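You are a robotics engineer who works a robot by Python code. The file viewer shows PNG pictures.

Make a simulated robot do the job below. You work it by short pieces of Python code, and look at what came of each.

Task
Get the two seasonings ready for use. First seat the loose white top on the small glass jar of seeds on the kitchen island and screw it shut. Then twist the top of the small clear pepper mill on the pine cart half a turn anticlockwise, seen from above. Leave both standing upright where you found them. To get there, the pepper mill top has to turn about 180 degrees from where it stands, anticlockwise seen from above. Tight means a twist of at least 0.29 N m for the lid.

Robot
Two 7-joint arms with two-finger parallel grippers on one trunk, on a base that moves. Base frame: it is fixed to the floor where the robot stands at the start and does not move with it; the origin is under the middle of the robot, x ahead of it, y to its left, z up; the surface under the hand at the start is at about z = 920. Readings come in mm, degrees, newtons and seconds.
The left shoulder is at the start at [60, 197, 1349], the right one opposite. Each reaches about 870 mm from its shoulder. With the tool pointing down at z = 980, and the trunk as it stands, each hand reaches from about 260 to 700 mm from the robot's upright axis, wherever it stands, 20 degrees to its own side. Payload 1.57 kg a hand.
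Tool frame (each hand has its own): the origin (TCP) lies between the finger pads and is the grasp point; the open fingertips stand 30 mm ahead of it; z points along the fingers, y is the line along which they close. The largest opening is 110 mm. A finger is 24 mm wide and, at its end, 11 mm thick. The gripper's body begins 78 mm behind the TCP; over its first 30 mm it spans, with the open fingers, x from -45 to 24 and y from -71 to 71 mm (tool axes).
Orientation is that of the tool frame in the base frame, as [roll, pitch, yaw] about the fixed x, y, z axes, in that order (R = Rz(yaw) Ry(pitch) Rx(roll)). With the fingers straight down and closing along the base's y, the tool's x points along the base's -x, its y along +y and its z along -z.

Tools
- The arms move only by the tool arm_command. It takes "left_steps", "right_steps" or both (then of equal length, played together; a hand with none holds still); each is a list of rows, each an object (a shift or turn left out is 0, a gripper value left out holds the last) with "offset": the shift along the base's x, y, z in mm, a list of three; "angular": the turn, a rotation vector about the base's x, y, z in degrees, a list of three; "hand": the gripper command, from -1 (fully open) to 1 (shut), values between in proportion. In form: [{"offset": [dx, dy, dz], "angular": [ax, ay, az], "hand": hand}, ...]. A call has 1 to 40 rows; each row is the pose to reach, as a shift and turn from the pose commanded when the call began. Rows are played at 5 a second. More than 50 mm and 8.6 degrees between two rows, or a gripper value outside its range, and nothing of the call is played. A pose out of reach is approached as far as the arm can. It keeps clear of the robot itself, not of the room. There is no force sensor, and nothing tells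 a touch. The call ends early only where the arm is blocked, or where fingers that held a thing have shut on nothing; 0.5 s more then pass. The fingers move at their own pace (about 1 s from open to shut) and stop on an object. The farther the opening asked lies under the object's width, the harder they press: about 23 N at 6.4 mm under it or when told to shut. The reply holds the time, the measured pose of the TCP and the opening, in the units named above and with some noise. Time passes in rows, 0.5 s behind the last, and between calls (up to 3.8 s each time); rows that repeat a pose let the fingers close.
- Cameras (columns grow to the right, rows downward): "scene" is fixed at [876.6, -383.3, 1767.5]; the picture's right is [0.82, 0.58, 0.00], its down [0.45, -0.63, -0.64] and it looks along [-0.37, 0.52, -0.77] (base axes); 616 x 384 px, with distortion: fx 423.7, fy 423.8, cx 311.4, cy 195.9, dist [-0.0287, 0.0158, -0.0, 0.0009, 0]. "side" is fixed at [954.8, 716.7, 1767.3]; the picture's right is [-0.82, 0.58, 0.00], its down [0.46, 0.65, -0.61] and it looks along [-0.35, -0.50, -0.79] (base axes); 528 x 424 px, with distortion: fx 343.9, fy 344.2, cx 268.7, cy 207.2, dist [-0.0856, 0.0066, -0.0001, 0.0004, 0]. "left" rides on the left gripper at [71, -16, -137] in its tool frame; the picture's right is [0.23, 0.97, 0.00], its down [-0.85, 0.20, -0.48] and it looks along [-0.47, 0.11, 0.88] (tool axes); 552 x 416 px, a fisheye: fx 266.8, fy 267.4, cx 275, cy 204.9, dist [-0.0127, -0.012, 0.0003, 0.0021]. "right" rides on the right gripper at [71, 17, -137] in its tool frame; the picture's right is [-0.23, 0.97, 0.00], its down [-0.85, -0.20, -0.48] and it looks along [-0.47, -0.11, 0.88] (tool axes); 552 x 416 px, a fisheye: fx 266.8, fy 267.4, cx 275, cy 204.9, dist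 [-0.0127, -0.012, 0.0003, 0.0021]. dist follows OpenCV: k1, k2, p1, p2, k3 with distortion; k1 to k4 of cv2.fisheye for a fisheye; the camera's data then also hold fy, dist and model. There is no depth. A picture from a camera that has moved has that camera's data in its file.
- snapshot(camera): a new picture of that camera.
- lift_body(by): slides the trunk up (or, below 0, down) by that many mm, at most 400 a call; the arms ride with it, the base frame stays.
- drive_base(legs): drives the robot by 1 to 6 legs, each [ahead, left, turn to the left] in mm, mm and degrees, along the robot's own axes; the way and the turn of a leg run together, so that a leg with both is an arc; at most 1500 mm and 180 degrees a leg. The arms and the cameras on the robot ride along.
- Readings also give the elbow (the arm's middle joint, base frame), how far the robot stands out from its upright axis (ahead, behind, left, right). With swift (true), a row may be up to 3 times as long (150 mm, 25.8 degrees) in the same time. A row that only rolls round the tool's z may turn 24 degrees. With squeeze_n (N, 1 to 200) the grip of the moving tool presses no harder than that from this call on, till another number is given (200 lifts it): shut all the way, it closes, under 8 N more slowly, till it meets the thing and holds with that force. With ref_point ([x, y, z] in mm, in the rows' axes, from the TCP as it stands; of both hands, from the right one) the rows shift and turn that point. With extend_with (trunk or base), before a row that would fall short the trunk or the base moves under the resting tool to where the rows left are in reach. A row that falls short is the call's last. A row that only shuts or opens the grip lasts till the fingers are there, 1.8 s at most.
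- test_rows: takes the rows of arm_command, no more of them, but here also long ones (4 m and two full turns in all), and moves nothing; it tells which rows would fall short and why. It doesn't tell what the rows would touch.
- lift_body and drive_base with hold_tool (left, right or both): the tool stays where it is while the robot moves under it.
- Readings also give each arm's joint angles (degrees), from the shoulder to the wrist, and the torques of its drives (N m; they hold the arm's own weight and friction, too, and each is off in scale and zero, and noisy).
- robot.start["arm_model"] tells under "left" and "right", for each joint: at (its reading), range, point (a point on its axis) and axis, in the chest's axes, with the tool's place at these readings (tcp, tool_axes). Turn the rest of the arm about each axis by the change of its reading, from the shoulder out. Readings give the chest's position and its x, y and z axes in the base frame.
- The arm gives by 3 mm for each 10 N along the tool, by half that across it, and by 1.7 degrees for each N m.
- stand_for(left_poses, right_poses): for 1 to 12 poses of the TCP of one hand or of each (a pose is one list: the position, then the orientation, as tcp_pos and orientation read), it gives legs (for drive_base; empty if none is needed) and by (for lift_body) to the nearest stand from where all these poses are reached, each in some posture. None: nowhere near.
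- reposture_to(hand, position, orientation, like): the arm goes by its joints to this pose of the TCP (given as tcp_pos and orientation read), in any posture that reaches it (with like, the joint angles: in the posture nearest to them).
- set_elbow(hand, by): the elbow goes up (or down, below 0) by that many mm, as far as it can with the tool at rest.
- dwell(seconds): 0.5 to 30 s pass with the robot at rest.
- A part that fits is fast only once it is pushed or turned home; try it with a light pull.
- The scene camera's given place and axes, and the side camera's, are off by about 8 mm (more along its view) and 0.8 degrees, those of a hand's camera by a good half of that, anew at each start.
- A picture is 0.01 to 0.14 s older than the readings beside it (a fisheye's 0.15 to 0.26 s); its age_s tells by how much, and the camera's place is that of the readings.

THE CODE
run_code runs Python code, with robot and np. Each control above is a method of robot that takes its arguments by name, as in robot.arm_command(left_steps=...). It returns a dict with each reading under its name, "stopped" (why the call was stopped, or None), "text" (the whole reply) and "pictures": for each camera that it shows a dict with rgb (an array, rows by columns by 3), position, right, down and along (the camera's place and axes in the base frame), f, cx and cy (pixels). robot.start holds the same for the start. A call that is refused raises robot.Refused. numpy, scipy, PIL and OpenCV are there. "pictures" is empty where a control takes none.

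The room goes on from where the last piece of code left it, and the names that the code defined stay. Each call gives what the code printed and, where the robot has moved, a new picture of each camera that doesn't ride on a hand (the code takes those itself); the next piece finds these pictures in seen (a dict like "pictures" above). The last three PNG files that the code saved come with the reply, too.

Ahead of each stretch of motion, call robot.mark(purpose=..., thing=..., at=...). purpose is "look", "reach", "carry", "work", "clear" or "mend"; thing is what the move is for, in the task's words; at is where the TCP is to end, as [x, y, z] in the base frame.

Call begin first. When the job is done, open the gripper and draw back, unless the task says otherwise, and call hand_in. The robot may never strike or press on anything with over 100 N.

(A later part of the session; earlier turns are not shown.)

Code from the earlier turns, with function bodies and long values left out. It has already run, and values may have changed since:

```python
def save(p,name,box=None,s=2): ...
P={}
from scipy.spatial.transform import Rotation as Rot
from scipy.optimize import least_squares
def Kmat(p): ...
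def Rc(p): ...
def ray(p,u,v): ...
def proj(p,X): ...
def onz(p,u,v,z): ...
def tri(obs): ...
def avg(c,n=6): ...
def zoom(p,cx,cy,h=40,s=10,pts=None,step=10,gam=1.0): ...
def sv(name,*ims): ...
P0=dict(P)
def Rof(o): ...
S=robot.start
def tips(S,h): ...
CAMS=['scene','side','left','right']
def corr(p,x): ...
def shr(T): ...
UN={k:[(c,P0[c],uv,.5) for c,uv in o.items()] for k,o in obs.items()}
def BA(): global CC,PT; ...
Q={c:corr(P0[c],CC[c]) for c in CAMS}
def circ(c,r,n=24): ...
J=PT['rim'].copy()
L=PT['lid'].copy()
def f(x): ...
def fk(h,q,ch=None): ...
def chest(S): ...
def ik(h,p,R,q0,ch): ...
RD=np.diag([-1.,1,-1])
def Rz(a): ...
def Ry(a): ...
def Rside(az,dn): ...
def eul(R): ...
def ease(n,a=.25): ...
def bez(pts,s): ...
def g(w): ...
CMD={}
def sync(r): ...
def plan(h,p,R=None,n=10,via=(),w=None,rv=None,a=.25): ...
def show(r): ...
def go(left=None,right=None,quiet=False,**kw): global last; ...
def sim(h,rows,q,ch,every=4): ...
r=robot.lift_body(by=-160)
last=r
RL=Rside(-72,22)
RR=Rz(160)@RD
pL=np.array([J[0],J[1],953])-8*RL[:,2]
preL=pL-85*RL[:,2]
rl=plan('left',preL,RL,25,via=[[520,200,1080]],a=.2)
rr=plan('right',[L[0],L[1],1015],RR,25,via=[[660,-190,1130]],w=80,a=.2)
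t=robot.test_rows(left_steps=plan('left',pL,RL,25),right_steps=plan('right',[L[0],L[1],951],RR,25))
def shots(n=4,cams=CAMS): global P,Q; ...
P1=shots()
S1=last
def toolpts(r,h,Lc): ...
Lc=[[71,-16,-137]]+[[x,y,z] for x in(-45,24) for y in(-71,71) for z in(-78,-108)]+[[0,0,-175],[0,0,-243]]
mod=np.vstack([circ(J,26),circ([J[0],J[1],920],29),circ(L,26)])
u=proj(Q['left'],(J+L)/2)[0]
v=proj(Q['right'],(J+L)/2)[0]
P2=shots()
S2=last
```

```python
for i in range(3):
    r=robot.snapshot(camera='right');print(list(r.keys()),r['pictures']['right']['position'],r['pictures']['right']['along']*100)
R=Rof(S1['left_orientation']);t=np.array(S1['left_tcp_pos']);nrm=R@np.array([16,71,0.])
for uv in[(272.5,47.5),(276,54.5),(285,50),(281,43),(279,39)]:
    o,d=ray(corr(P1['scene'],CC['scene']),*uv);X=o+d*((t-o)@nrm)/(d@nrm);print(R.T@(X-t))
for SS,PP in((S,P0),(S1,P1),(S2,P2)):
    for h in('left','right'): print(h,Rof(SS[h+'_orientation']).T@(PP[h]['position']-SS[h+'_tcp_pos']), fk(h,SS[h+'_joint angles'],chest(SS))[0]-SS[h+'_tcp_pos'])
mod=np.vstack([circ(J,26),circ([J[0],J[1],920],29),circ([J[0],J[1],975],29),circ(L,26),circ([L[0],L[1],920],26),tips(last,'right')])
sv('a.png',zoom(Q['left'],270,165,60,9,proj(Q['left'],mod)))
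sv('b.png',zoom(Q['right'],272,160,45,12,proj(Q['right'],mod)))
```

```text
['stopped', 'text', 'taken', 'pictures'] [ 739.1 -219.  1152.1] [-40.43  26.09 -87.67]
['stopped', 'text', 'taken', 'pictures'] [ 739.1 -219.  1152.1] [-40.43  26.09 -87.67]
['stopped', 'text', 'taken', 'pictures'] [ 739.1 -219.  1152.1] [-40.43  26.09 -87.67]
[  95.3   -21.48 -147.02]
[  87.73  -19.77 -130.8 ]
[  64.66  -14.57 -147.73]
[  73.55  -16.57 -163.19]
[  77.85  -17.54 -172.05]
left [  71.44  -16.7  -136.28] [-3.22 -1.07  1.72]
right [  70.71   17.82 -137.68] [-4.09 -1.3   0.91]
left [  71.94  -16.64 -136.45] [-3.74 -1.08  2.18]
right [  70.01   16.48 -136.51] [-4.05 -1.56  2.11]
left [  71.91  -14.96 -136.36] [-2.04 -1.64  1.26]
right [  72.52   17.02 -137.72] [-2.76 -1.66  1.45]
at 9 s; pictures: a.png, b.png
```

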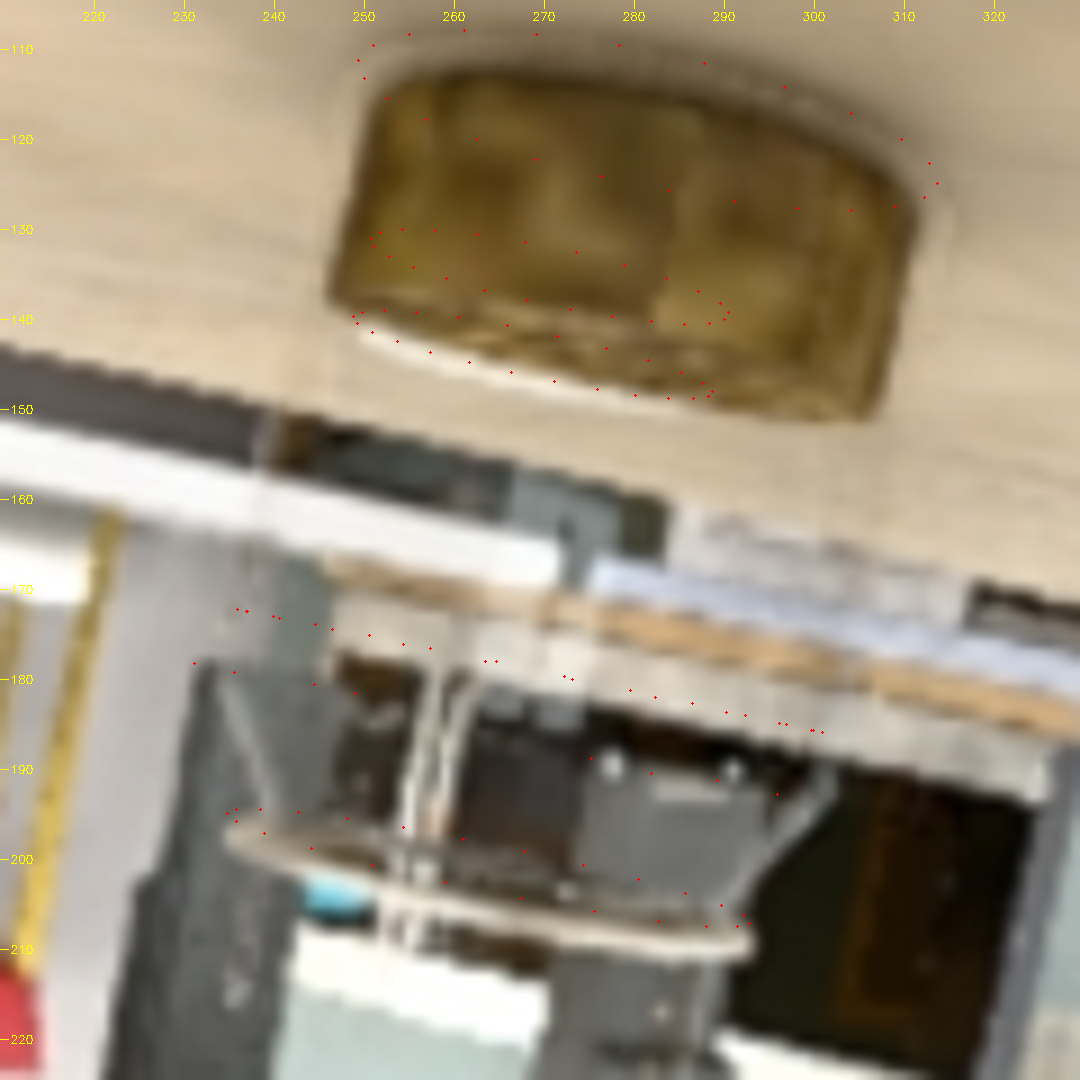

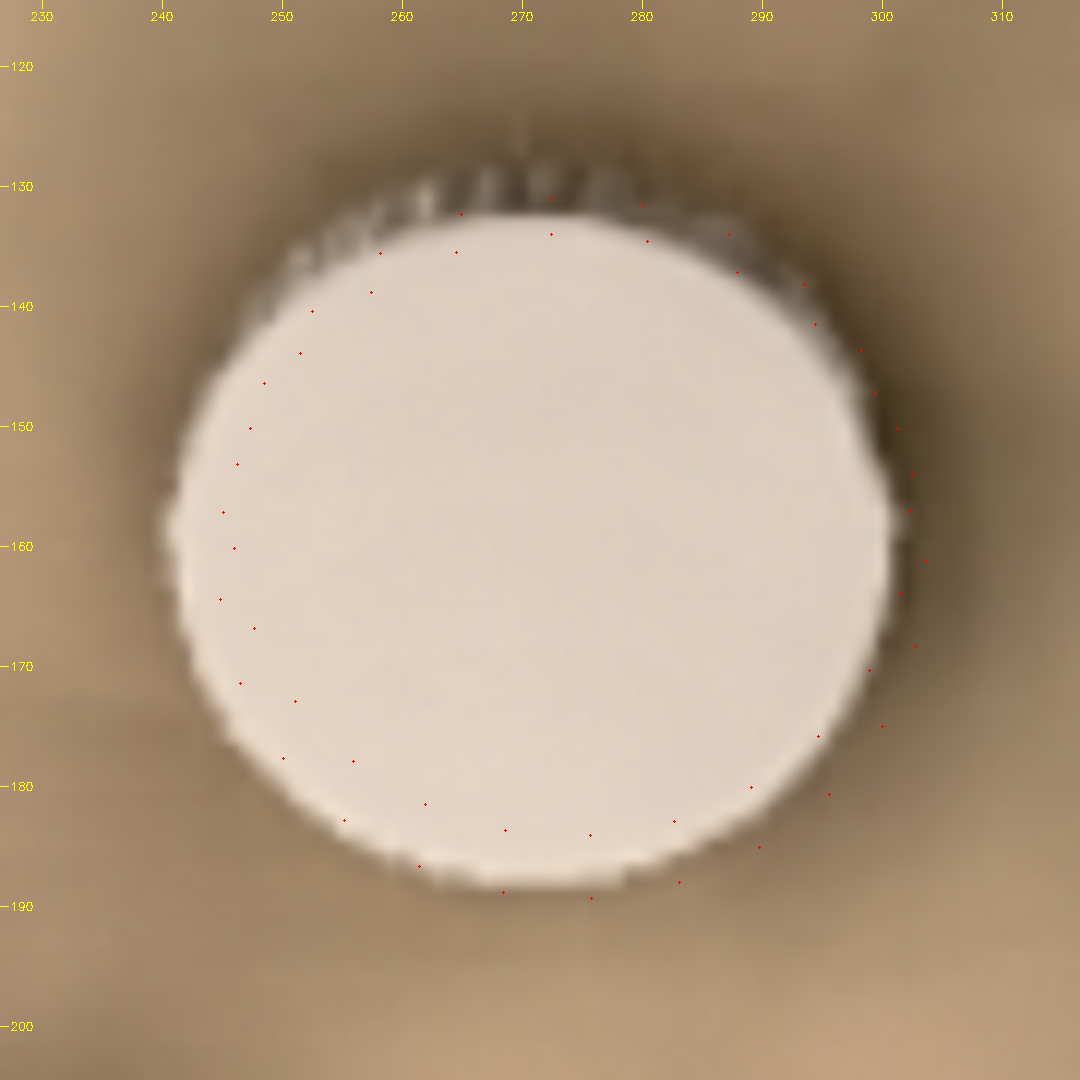

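```python
def camtool(h):
    a=np.radians(-13.08 if h=='left' else 13.08);b=np.radians(28.65)
    rad=np.array([np.cos(a),np.sin(a),0]);rt=np.array([-np.sin(a),np.cos(a),0]);z=np.array([0,0,1.])
    return rad*73+[0,0,-137],np.array([rt,-np.cos(b)*rad-np.sin(b)*z,-np.sin(b)*rad+np.cos(b)*z])
def pose(h,p=None):
    if p is None: p=robot.snapshot(camera=h)['pictures'][h]
    c,A=camtool(h);R=Rot.from_matrix(Rc(p).T@A).as_matrix();return p['position']-R@c,R
for SS,PP in((S,P0),(S1,P1),(S2,P2)):
    for h in('left','right'):
        t,R=pose(h,PP[h]);print(h,t,eul(R),SS[h+'_tcp_pos'],SS[h+'_orientation'])
def fitc(q,pts,z):
    X=np.array([onz(q,u,v,z)[:2] for u,v in pts])
    o=least_squares(lambda x:np.linalg.norm(X-x[:2],axis=1)-x[2],[*X.mean(0),25]);return o.x,o.fun.std()
pts=[(241.3,162),(300.6,162),(271,132.4),(271,188.4),(250,140),(292,140.5),(250,180.5),(292,180.5)]
x,e=fitc(Q['right'],pts,932);print(x,e)
UN['lid'].append(('right',P2['right'],tuple(proj(Q['right'],[x[0],x[1],932])[0]),.8))
UN['rim'].append(('left',P2['left'],(264.3,203.8),1.))
UN['rim'].append(('left',P1['left'],(28.9,254.6),.7));UN['lid'].append(('left',P1['left'],(21.3,235),.7))
BA()
Q={c:corr(P2[c],CC[c]) for c in CAMS}
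print(fitc(Q['right'],pts,PT['lid'][2]))
o,d=ray(Q['left'],268.5,146);print('lid top via left',o+d*np.linalg.norm(PT['lid']-o))
o,d=ray(Q['left'],284,112.3);print('jar foot via left',o+d*(np.linalg.norm((PT['rim']-o)[:2])-30)/np.linalg.norm(d[:2]))
```

```text
left [ 398.39  310.53 1254.05] [-179.86   -0.   -179.97] [398.5, 311.0, 1254.7] [-180.0, -0.1, 180.0]
right [ 447.74  -53.7  1290.7 ] [ 179.96   -0.08 -179.97] [447.3, -55.0, 1290.0] [-180.0, -0.1, -179.9]
left [ 397.41  310.92 1094.01] [-179.86   -0.2  -179.98] [398.5, 311.1, 1094.7] [-179.9, -0.1, 180.0]
right [ 447.73  -53.69 1129.89] [-179.89   -0.11  179.99] [446.7, -53.5, 1130.4] [-179.9, -0.1, -179.9]
left [613.93   8.51 988.15] [-179.59   67.73  108.74] [612.5, 8.4, 989.6] [-179.7, 67.9, 108.7]
right [ 677.54 -179.29 1015.24] [179.8    0.15 -20.17] [676.0, -178.3, 1014.7] [179.8, 0.3, -20.1]
[ 676.75 -174.29   26.21] 0.12001088513800688
scene [-2.65 -3.04 -0.96 -0.11 -0.67 -0.5 ]
side [ 6.77 -2.09 -3.88 -0.47 -0.06  0.02]
left [ 0.06 -1.26  6.68 -0.14 -0.35 -0.1 ]
right [-1.07 -1.69 -1.4   0.31 -0.23  0.05]
lid [ 675.84 -174.76  932.48] [0.72 0.71 1.58] [('scene', [0.0, 0.0]), ('side', [-0.3, 0.3]), ('left', [0.6, -0.4]), ('right', [0.1, 0.3]), ('right', [0.7, 0.3]), ('left', [0.0, 1.0])]
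rim [642.45 -72.62 996.25] [0.74 0.87 0.97] [('scene', [-0.0, -0.3]), ('side', [-0.0, 0.1]), ('left', [-0.1, -0.4]), ('right', [0.1, 0.2]), ('left', [0.3, -1.1]), ('left', [-1.0, 0.7])]
mill [740.   616.76 830.86] [1.74 1.86 2.64] [('scene', [0.1, 0.5]), ('side', [0.1, -0.3]), ('left', [0.5, 0.2]), ('right', [-0.1, -0.0])]
icorner [446.2  222.83 920.5 ] [1.01 0.95 1.62] [('scene', [0.4, -0.2]), ('side', [-0.3, 0.1]), ('left', [-0.2, -0.2]), ('right', [0.0, -0.2])]
rms 0.5821220409654468 1.4740346906240478
(array([ 676.42, -174.43,   26.16]), np.float64(0.12473994673878826))
lid top via left [ 674.12 -175.68  934.52]
jar foot via left [630.66 -45.03 921.67]
at 9 s; pictures: none, as the robot has not moved
```

```python
J=PT['rim'].copy();L=np.array([676.2,-174.5,933.]);J0=J.copy()
def planm(h,p,R=None,via=(),**kw):
    t,Rm=pose(h);e=CMD[h][0]-t
    rv=np.zeros(3) if R is None else Rot.from_matrix(R@Rm.T).as_rotvec(degrees=True)
    return plan(h,np.array(p,float)+e,rv=rv,via=[np.array(v,float)+e for v in via],**kw)
RL=Rside(-72,30);pL=np.array([J[0],J[1],952])-13*RL[:,2]
rl=planm('left',pL,RL,n=9,w=84,a=.4);rr=planm('right',[L[0],L[1],952.7],RR,n=9,w=70,a=.4)
print(robot.test_rows(left_steps=rl,right_steps=rr)['text'],'cam low',pL+RL@[96,-21,-147])
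go(rl,rr)
P3=shots();S3=last
for h in('left','right'): t,R=pose(h);print(h,t,eul(R))
print(pL)
mod=np.vstack([circ(J,26),circ([J[0],J[1],921],30),circ(L,26)])
sv('a.png',zoom(Q['left'],270,180,125,4,proj(Q['left'],mod),step=20))
sv('b.png',zoom(Q['right'],272,180,80,6,proj(Q['right'],mod),step=20))
```

```text
every row is in reach cam low [564.82  98.33 948.86]
t 11.6 stopped None
left [640.5, -63.4, 959.6] [180.0, 60.3, 107.5] w 84.1 
   q [14.8, 68.8, 34.5, 78.1, 54.4, 33.2, -123.8] 
   tq [0.41, -18.3, 5.12, -3.41, 0.54, 0.69, -0.07] 
   cmd [639.92 -62.01 958.19] [179.78  60.27 107.44]
right [671.6, -173.1, 953.1] [-180.0, 0.2, -20.0] w 69.9 
   q [4.3, 70.7, 20.0, 39.0, -19.6, 72.4, -151.2] 
   tq [0.23, -21.82, 1.6, -5.53, 0.03, -0.01, 0.02] 
   cmd [ 672.69 -171.17  952.46] [-179.8    -0.15  -19.83]
chest [3.5, -0.7, 1187.7] [-1.2, -0.8, -0.1]
left [638.98 -62.74 958.85] [-179.78   60.22  107.68]
right [ 672.77 -173.52  952.72] [179.99   0.18 -20.19]
[638.97 -61.91 958.5 ]
at 12 s; pictures: scene, side, a.png, b.png
```

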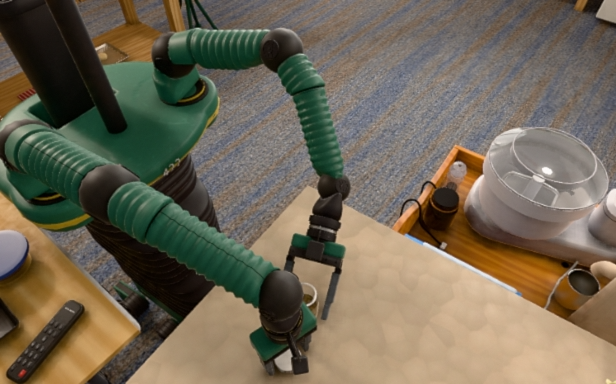

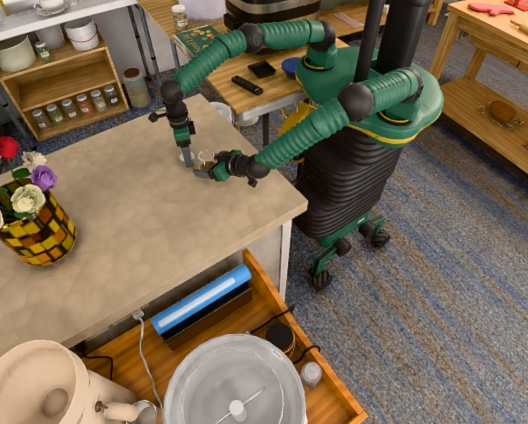

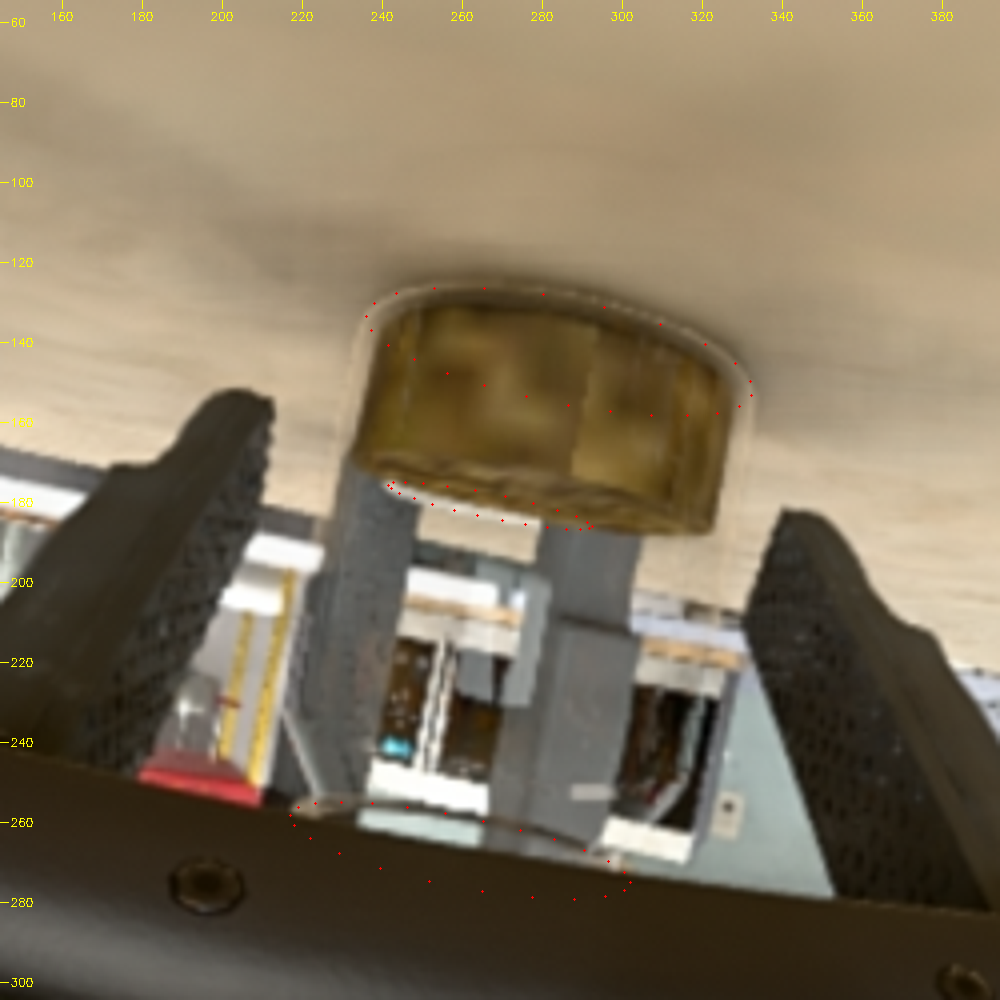

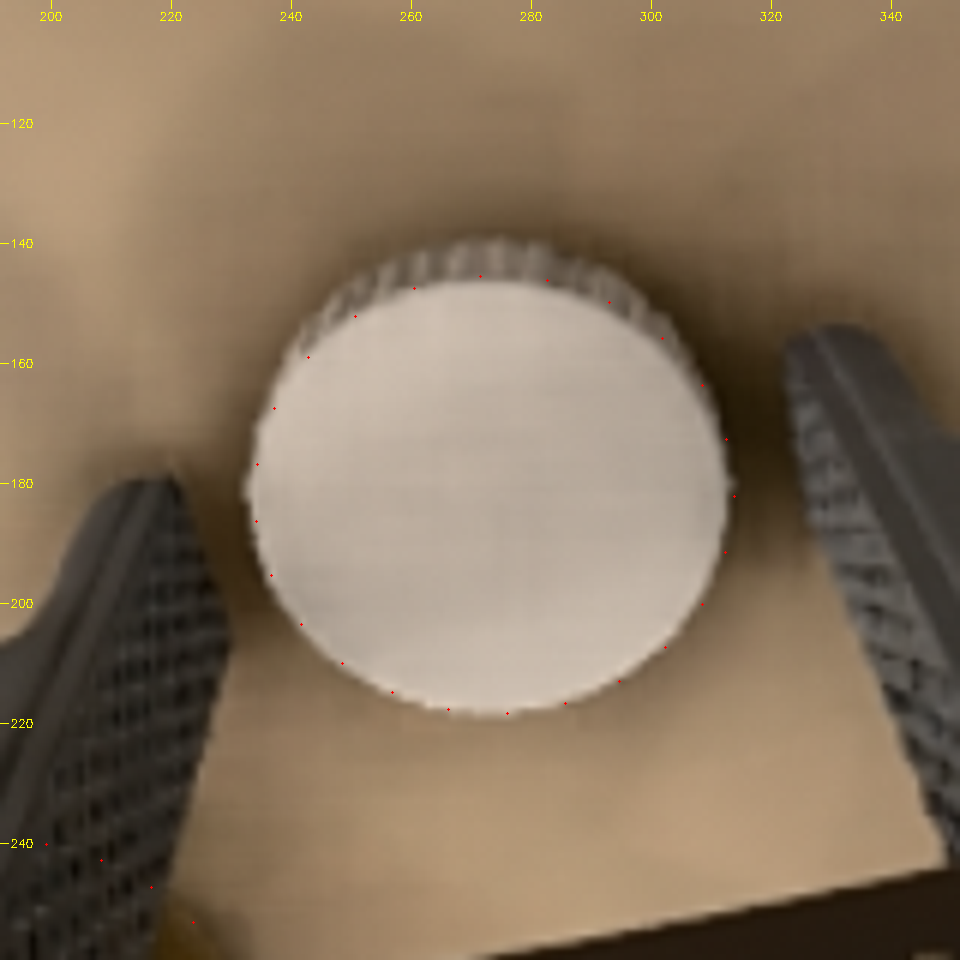

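```python
o=[3.4,-0.7,0]
go([{'hand':g(72)},{'hand':g(66)},{'hand':1}],[{'offset':o,'hand':g(64)},{'offset':o,'hand':g(59)},{'offset':o,'hand':1}])
P4=shots();S4=last
for h in('left','right'): t,R=pose(h);print(h,t,eul(R))
sv('a.png',zoom(Q['left'],270,180,125,4,proj(Q['left'],mod),step=20))
sv('b.png',zoom(Q['right'],272,180,80,6,proj(Q['right'],np.vstack([mod,[t+R@[0,0,20]]])),step=20))
```

```text
t 13.2 stopped None
left [640.6, -63.3, 959.5] [-179.9, 60.2, 108.0] w 59.7 
   q [15.0, 68.7, 34.8, 78.6, 54.8, 32.5, -124.0] 
   tq [0.85, -16.84, 4.68, -2.42, 0.27, 0.39, -0.16] 
   cmd [639.92 -62.01 958.19] [179.78  60.27 107.44]
right [675.6, -172.6, 954.1] [-179.9, 0.0, -20.0] w 51.2 
   q [3.8, 72.0, 19.9, 36.3, -19.7, 73.6, -151.7] 
   tq [0.08, -21.45, 1.26, -6.09, 0.04, 0.03, 0.05] 
   cmd [ 676.09 -171.87  952.46] [-179.8    -0.15  -19.83]
chest [3.5, -0.6, 1187.8] [-1.2, -0.8, -0.1]
left [639.29 -61.77 960.35] [-179.86   60.29  108.14]
right [ 676.79 -173.32  953.19] [179.99  -0.08 -20.11]
at 13 s; pictures: scene, side, a.png, b.png
```

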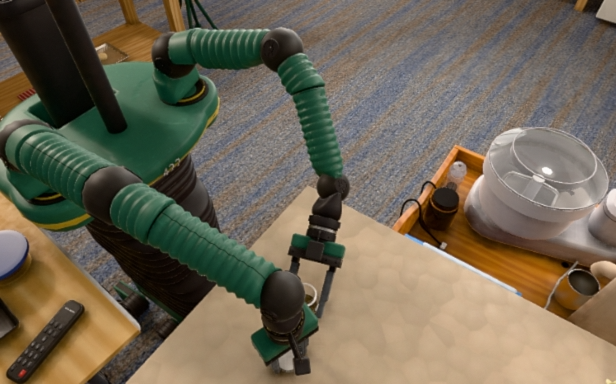

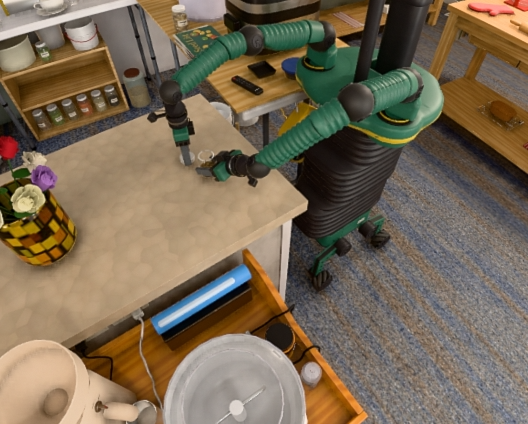

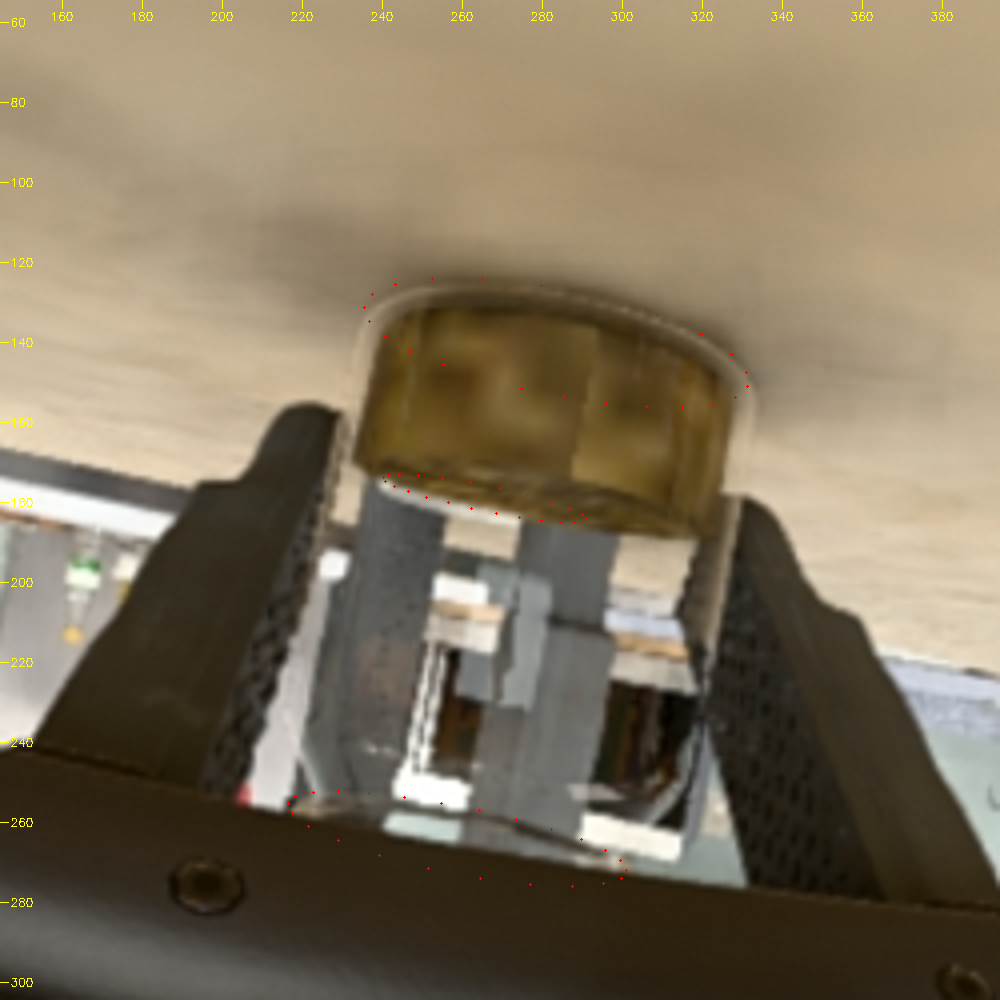

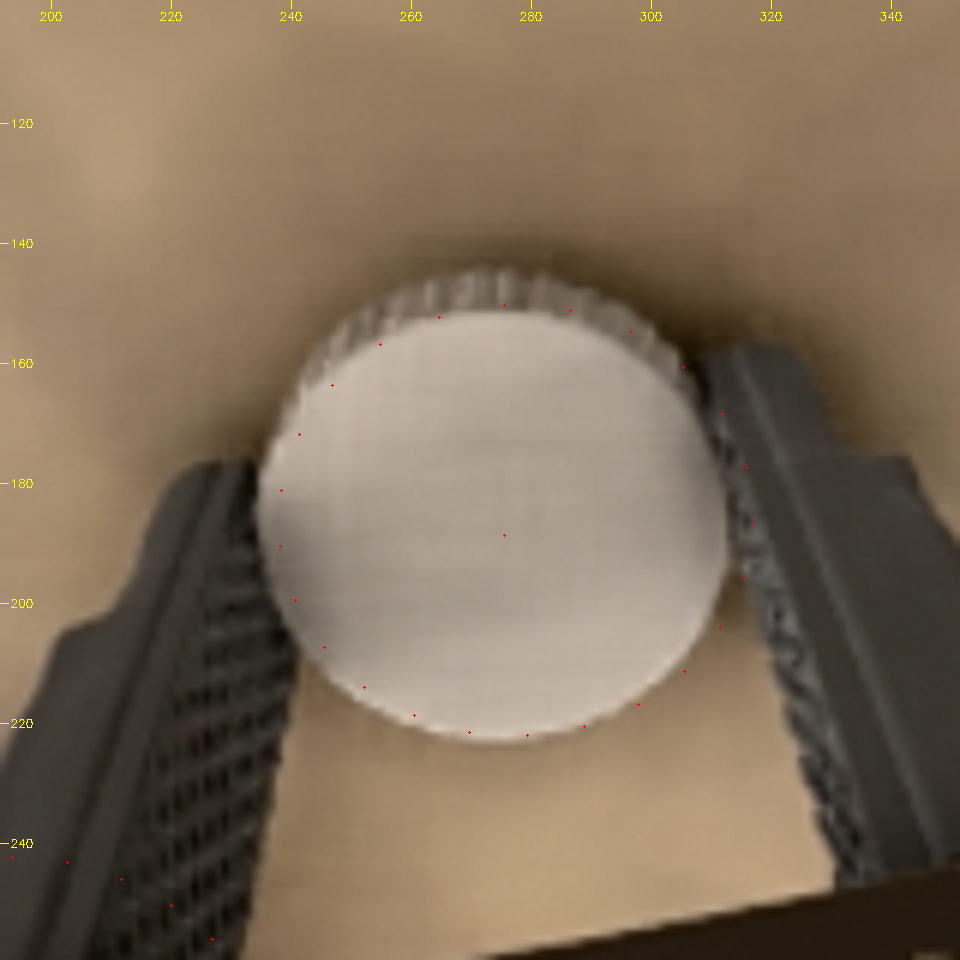

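```python
robot.mark(purpose='carry',thing='loose white top',at=[float(J[0]),float(J[1]),1026])
RR=Rz(182)@RD
rr=plan('right',[J[0],J[1]+.5,1046],rv=[0,0,22],n=13,via=[[676,-172,1050],[660,-130,1070],[J[0],J[1],1065]],a=.3)
print(robot.test_rows(right_steps=rr)['text'])
print(np.array([CMD['right'][0]+d['offset'] for d in rr]))
go(None,rr)
P5=shots();S5=last
for h in('left','right'): t,R=pose(h);print(h,t,eul(R))
mod=np.vstack([circ(J,26),circ([J[0],J[1],921],30),circ(t+R@[0,0,20],26)])
sv('a.png',zoom(Q['side'],205,150,30,14,proj(Q['side'],mod)),zoom(Q['scene'],303,290,42,10,proj(Q['scene'],mod)))
sv('b.png',zoom(Q['right'],272,170,65,8,proj(Q['right'],mod),step=10))
```

```text
every row is in reach
[[ 676.07 -171.83  957.87]
 [ 675.78 -171.12  973.  ]
 [ 674.63 -168.11  994.86]
 [ 671.83 -160.49 1019.06]
 [ 667.47 -148.25 1038.36]
 [ 662.27 -133.25 1050.85]
 [ 656.76 -116.92 1057.68]
 [ 651.46 -100.83 1059.86]
 [ 646.93  -86.71 1058.25]
 [ 643.99  -77.28 1054.18]
 [ 642.77  -73.26 1050.01]
 [ 642.47  -72.21 1047.05]
 [ 642.45  -72.12 1046.  ]]
t 16.9 stopped None
left [640.5, -63.3, 959.5] [-179.9, 60.2, 108.0] w 59.7 
   q [15.0, 68.7, 34.8, 78.5, 54.8, 32.5, -124.0] 
   tq [0.71, -16.98, 4.0, -2.73, 0.17, 0.4, -0.12] 
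   cmd [639.92 -62.01 958.19] [179.78  60.27 107.44]
right [640.5, -74.1, 1047.6] [180.0, -0.1, 2.1] w 51.2 
   q [-2.8, 59.1, 24.2, 45.4, -21.0, 78.5, -162.0] 
   tq [0.66, -21.42, 2.13, -5.3, -0.05, -0.09, -0.02] 
   cmd [ 642.45  -72.12 1046.  ] [-179.8    -0.15    2.17]
chest [3.3, -0.3, 1187.8] [-1.2, -0.8, -0.1]
left [639.15 -61.69 960.28] [-179.84   60.31  108.14]
right [ 643.16  -74.34 1047.16] [-179.96   -0.12    1.98]
at 17 s; pictures: scene, side, a.png, b.png
```

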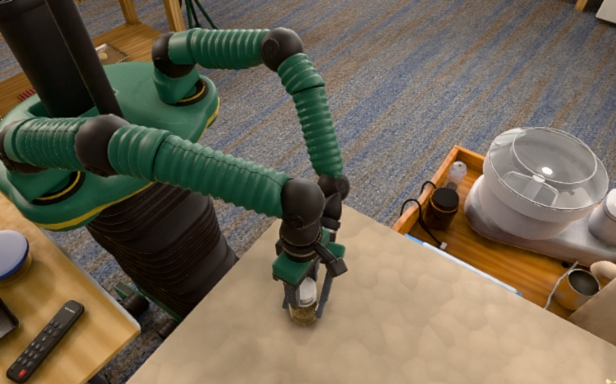

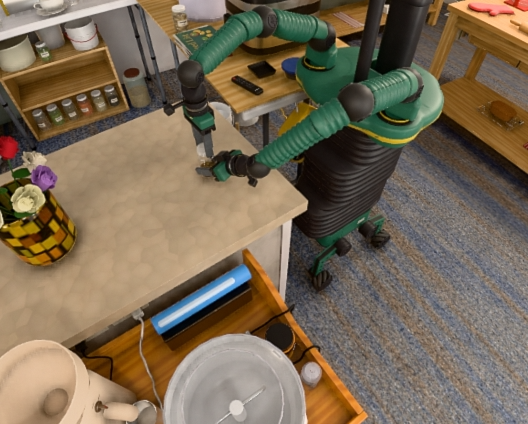

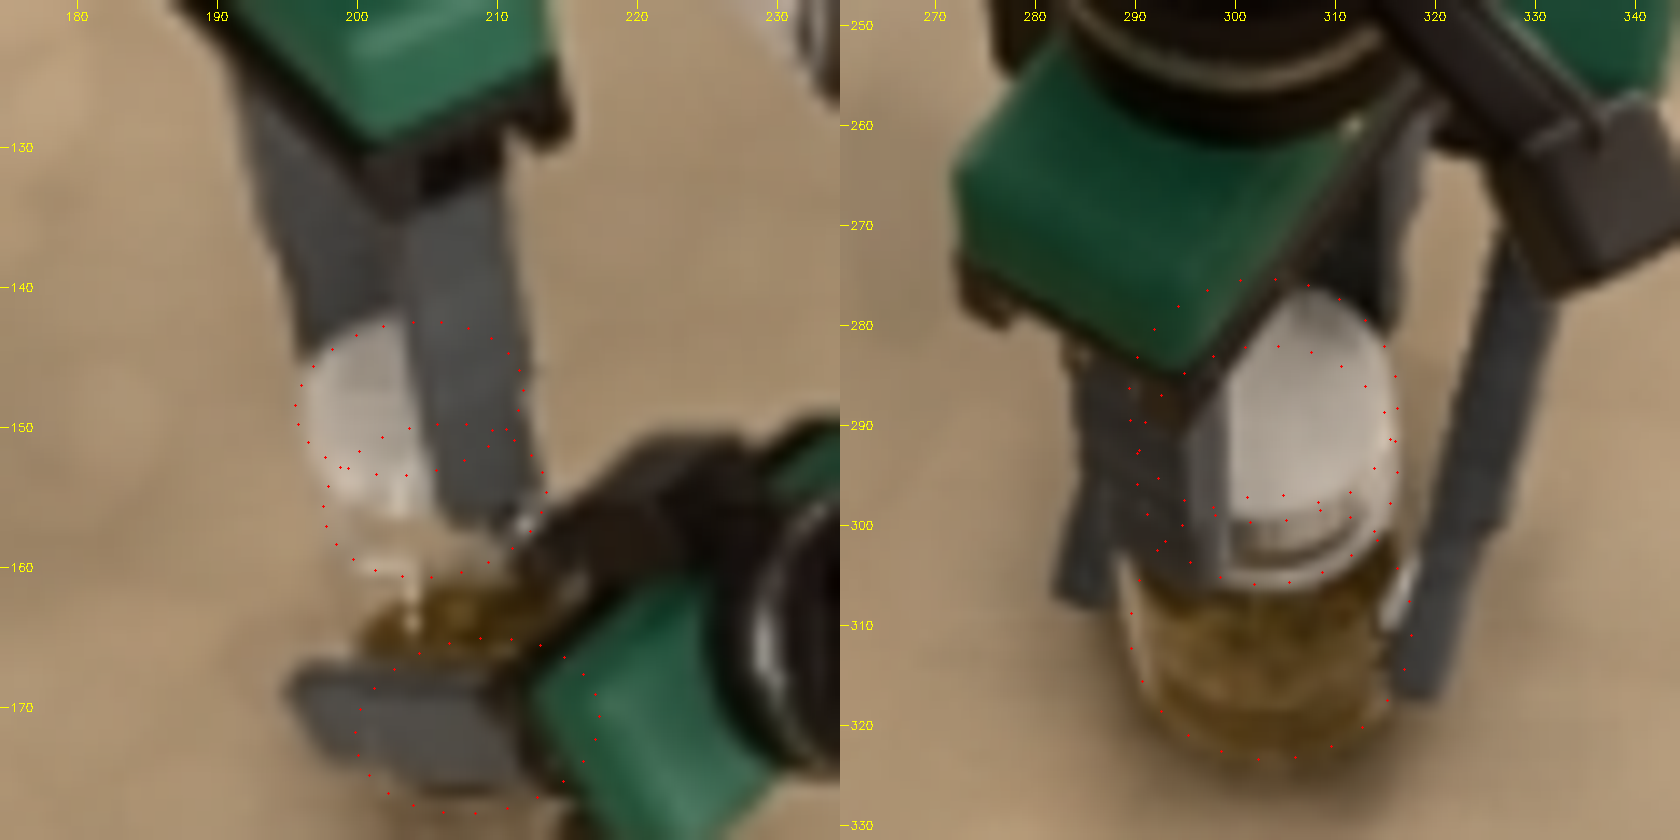

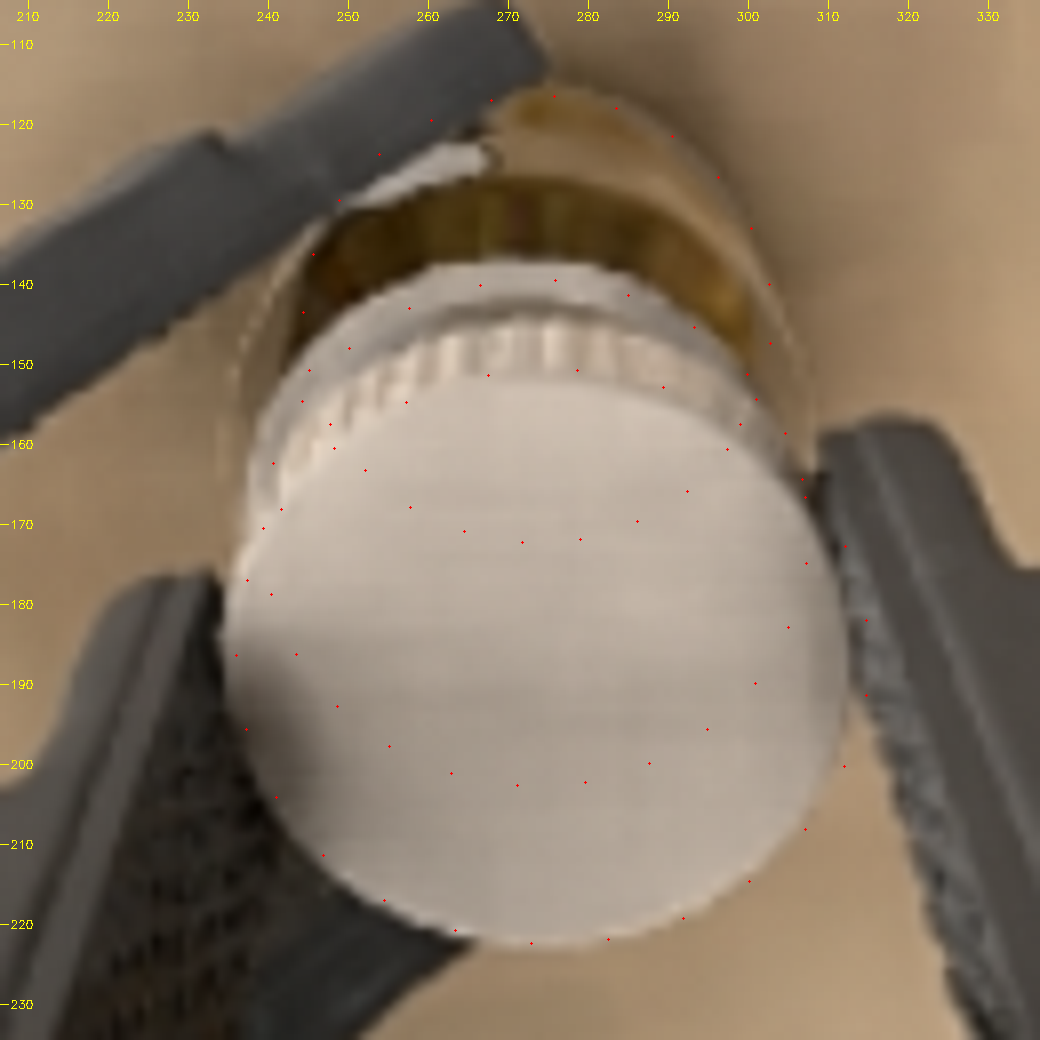

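```python
t,R=pose('right')
lp=[(234.6,187),(312.7,187),(274,151.4),(274,223.2),(245.5,211),(302,211.5),(247,160.7),(300,161)]
rp=[(237.6,165),(240.5,155),(247,145.7),(258,138.8),(271,136.6),(284,139),(295,145.5),(302,155)]
for dz in(18,20,22): print('lid',dz,fitc(Q['right'],lp,t[2]-dz))
for z in(994,996,998): print('rim',z,fitc(Q['right'],rp,z))
print(t)
print('scene rim',fitc(Q['scene'],[(316.7,294),(315,300),(311,304),(304,306.5),(299,306)],996),'start',fitc(corr(P0['scene'],CC['scene']),[(290,294),(316.5,294),(303,306.5),(303.5,282),(312.5,303),(293.5,302.5)],996))
print('scene lid',fitc(Q['scene'],[(316.3,288),(314.5,281),(310,277),(306,275.8),(313,296),(307,299.2),(301,299.5)],1027))
```

```text
lid 18 (array([644.04, -73.21,  25.43]), np.float64(0.24364102522823405))
lid 20 (array([643.11, -73.02,  25.76]), np.float64(0.24677330567571074))
lid 22 (array([642.17, -72.83,  26.09]), np.float64(0.24990558612321995))
rim 994 (array([644.52, -71.26,  25.97]), np.float64(0.08972327177184598))
rim 996 (array([645.28, -71.44,  25.7 ]), np.float64(0.0887824167135424))
rim 998 (array([646.04, -71.61,  25.43]), np.float64(0.08784156165524384))
[ 643.16  -74.34 1047.16]
scene rim (array([641.83, -72.54,  27.4 ]), np.float64(0.07627429311973295)) start (array([642.76, -72.76,  26.51]), np.float64(0.12231955544040649))
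scene lid (array([643.76, -73.87,  25.83]), np.float64(0.25345706946114616))
at 17 s; pictures: none, as the robot has not moved
```

```python
p=CMD['right'][0]
go(None,plan('right',p+[1.2,1.5,-21.5],n=7,via=[p+[1.2,1.5,-14]],a=.4))
P6=shots();S6=last
t,R=pose('right');print(t,eul(R))
sv('a.png',zoom(Q['left'],265,220,65,8))
sv('b.png',zoom(Q['right'],272,170,65,8))
```

```text
t 18.4 stopped None
left [638.4, -62.0, 960.4] [-179.9, 60.5, 108.0] w 59.9 
   q [14.9, 69.2, 34.7, 78.0, 54.7, 32.8, -123.9] 
   tq [0.47, -18.03, 5.73, -3.02, 0.34, 1.15, -0.22] 
   cmd [639.92 -62.01 958.19] [179.78  60.27 107.44]
right [640.8, -73.1, 1034.0] [179.6, -0.2, 2.0] w 51.2 
   q [-3.1, 60.3, 23.8, 45.7, -21.5, 77.0, -161.6] 
   tq [-1.27, -8.46, 0.85, -1.02, 0.22, -0.78, 0.07] 
   cmd [ 643.65  -70.62 1024.5 ] [-179.8    -0.15    2.17]
chest [1.1, 0.7, 1189.3] [-1.2, -0.8, -0.1]
[ 643.27  -72.9  1035.25] [179.67  -0.21   2.04]
at 18 s; pictures: scene, side, a.png, b.png
```

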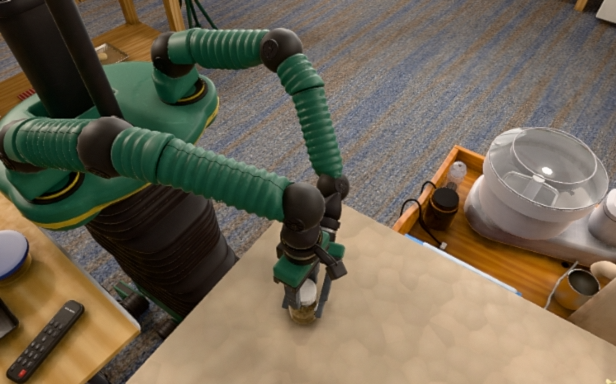

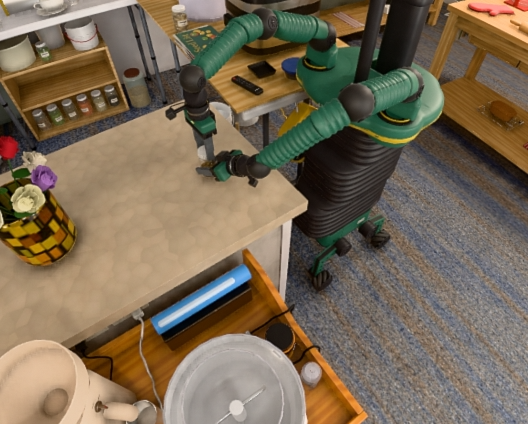

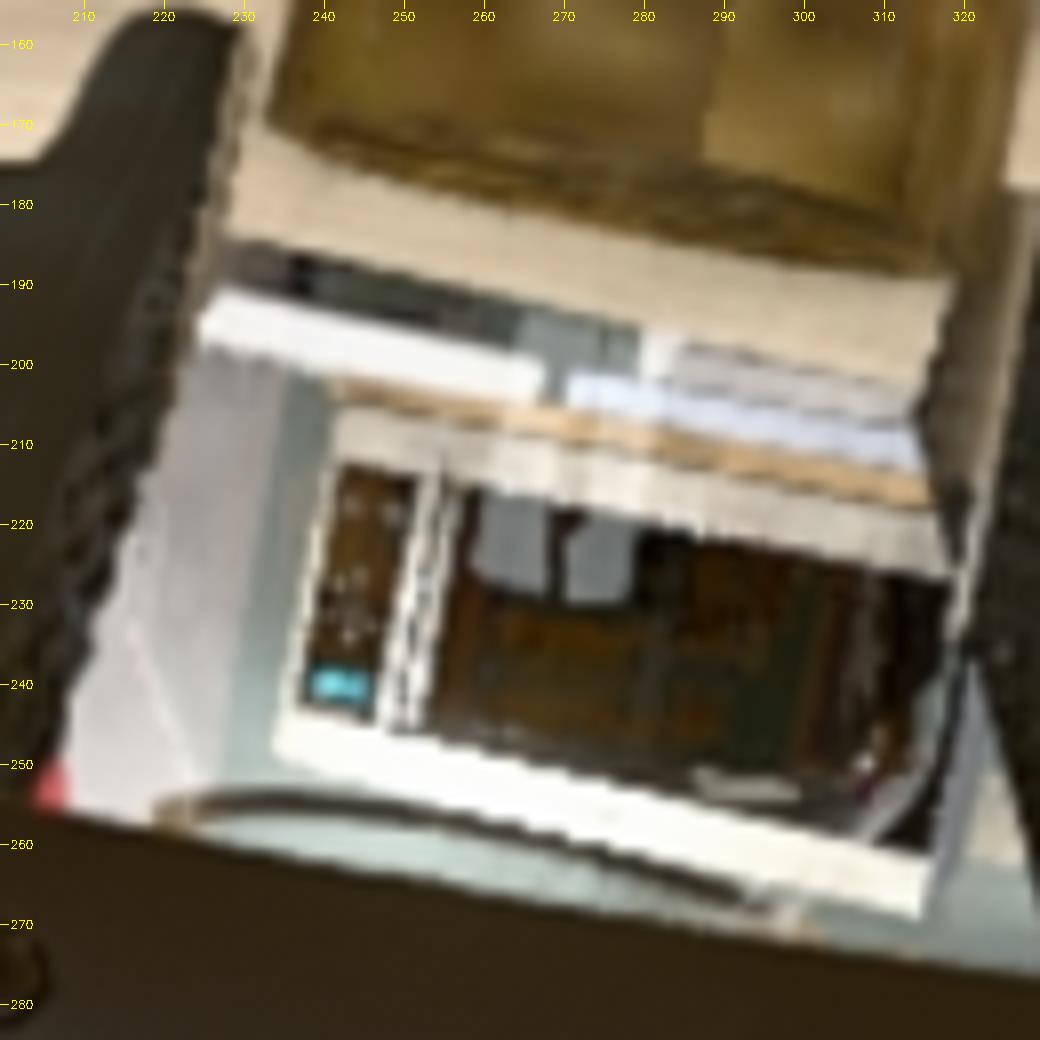

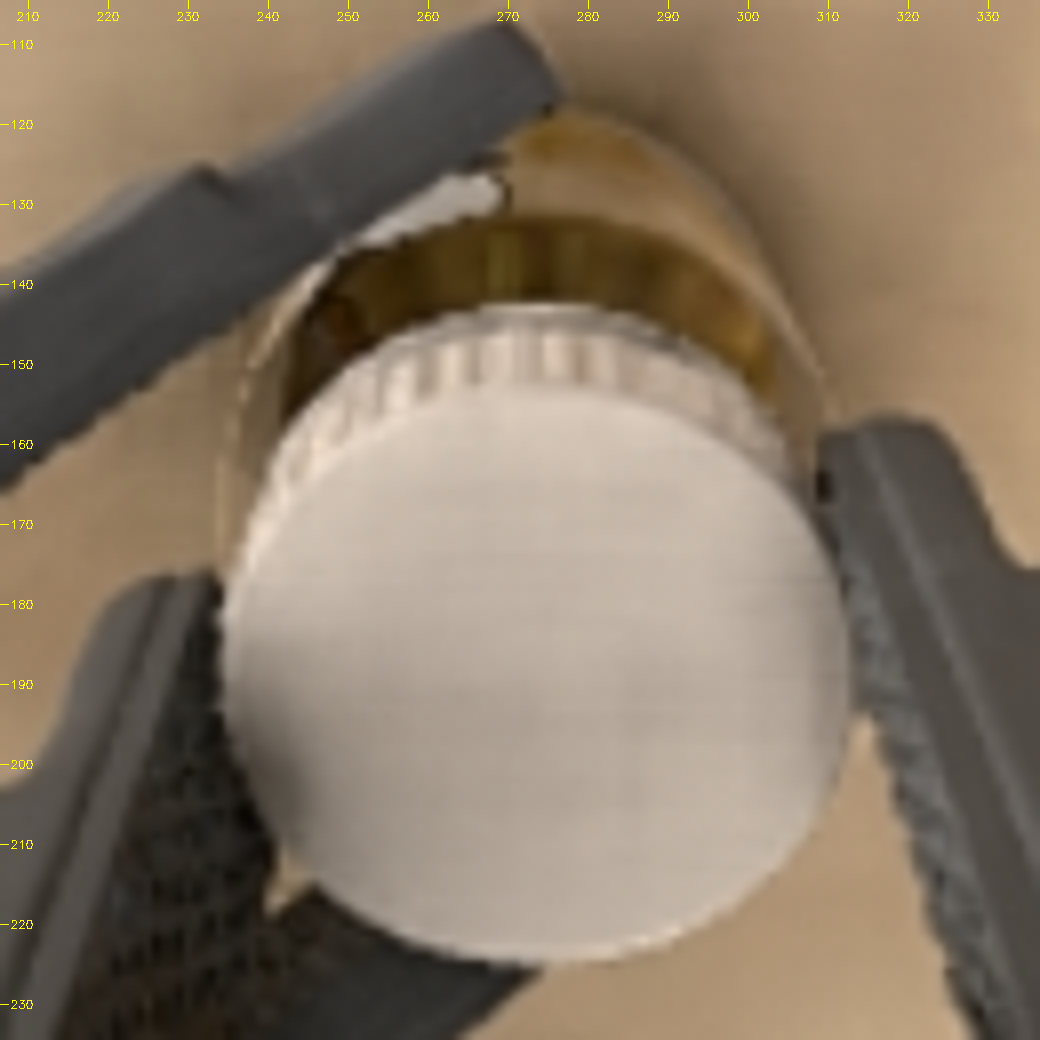

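```python
robot.mark(purpose='work',thing='white top: screw it shut on the jar',at=[643,-73,1029])
def twist(h,deg,n,off=(0,0,0),a=.25,early=True):
    z=CMD[h][1][:,2];z=z*np.sign(z[2]);rows=[]
    for i,s in enumerate(ease(n,a)):
        k=min(1,(i+1)/2) if early else s
        rows.append({'offset':(np.array(off,float)*k).tolist(),'angular':(z*deg*s).tolist()})
    return rows
rr=twist('right',-175,13,[0,-.5,4.5])
print(robot.test_rows(right_steps=rr)['text'])
go(None,rr)
P7=shots();S7=last
t,R=pose('right');print(t,eul(R))
sv('a.png',zoom(P6['left'],275,200,80,5,step=20),zoom(Q['left'],275,200,80,5,step=20))
sv('b.png',zoom(Q['right'],272,170,65,8))
```

```text
every row is in reach
t 21.4 stopped None
left [638.8, -61.8, 960.2] [-179.6, 60.8, 108.1] w 59.9 
   q [15.1, 69.2, 34.9, 78.0, 54.7, 33.2, -124.2] 
   tq [0.63, -17.97, 5.48, -3.84, 0.51, 0.63, -0.14] 
   cmd [639.92 -62.01 958.19] [179.78  60.27 107.44]
right [641.3, -71.7, 1030.6] [179.4, 0.3, -172.9] w 51.2 
   q [-13.6, 58.2, -4.2, 46.8, 4.3, 74.7, 3.1] 
   tq [-0.29, -18.9, -0.1, -5.24, 0.05, -0.19, 0.0] 
   cmd [ 643.65  -71.12 1029.  ] [ 179.82    0.17 -172.83]
chest [2.5, 0.8, 1187.3] [-1.2, -0.8, -0.1]
[ 642.83  -71.77 1031.25] [ 179.45    0.16 -172.83]
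at 21 s; pictures: scene, side, a.png, b.png
```

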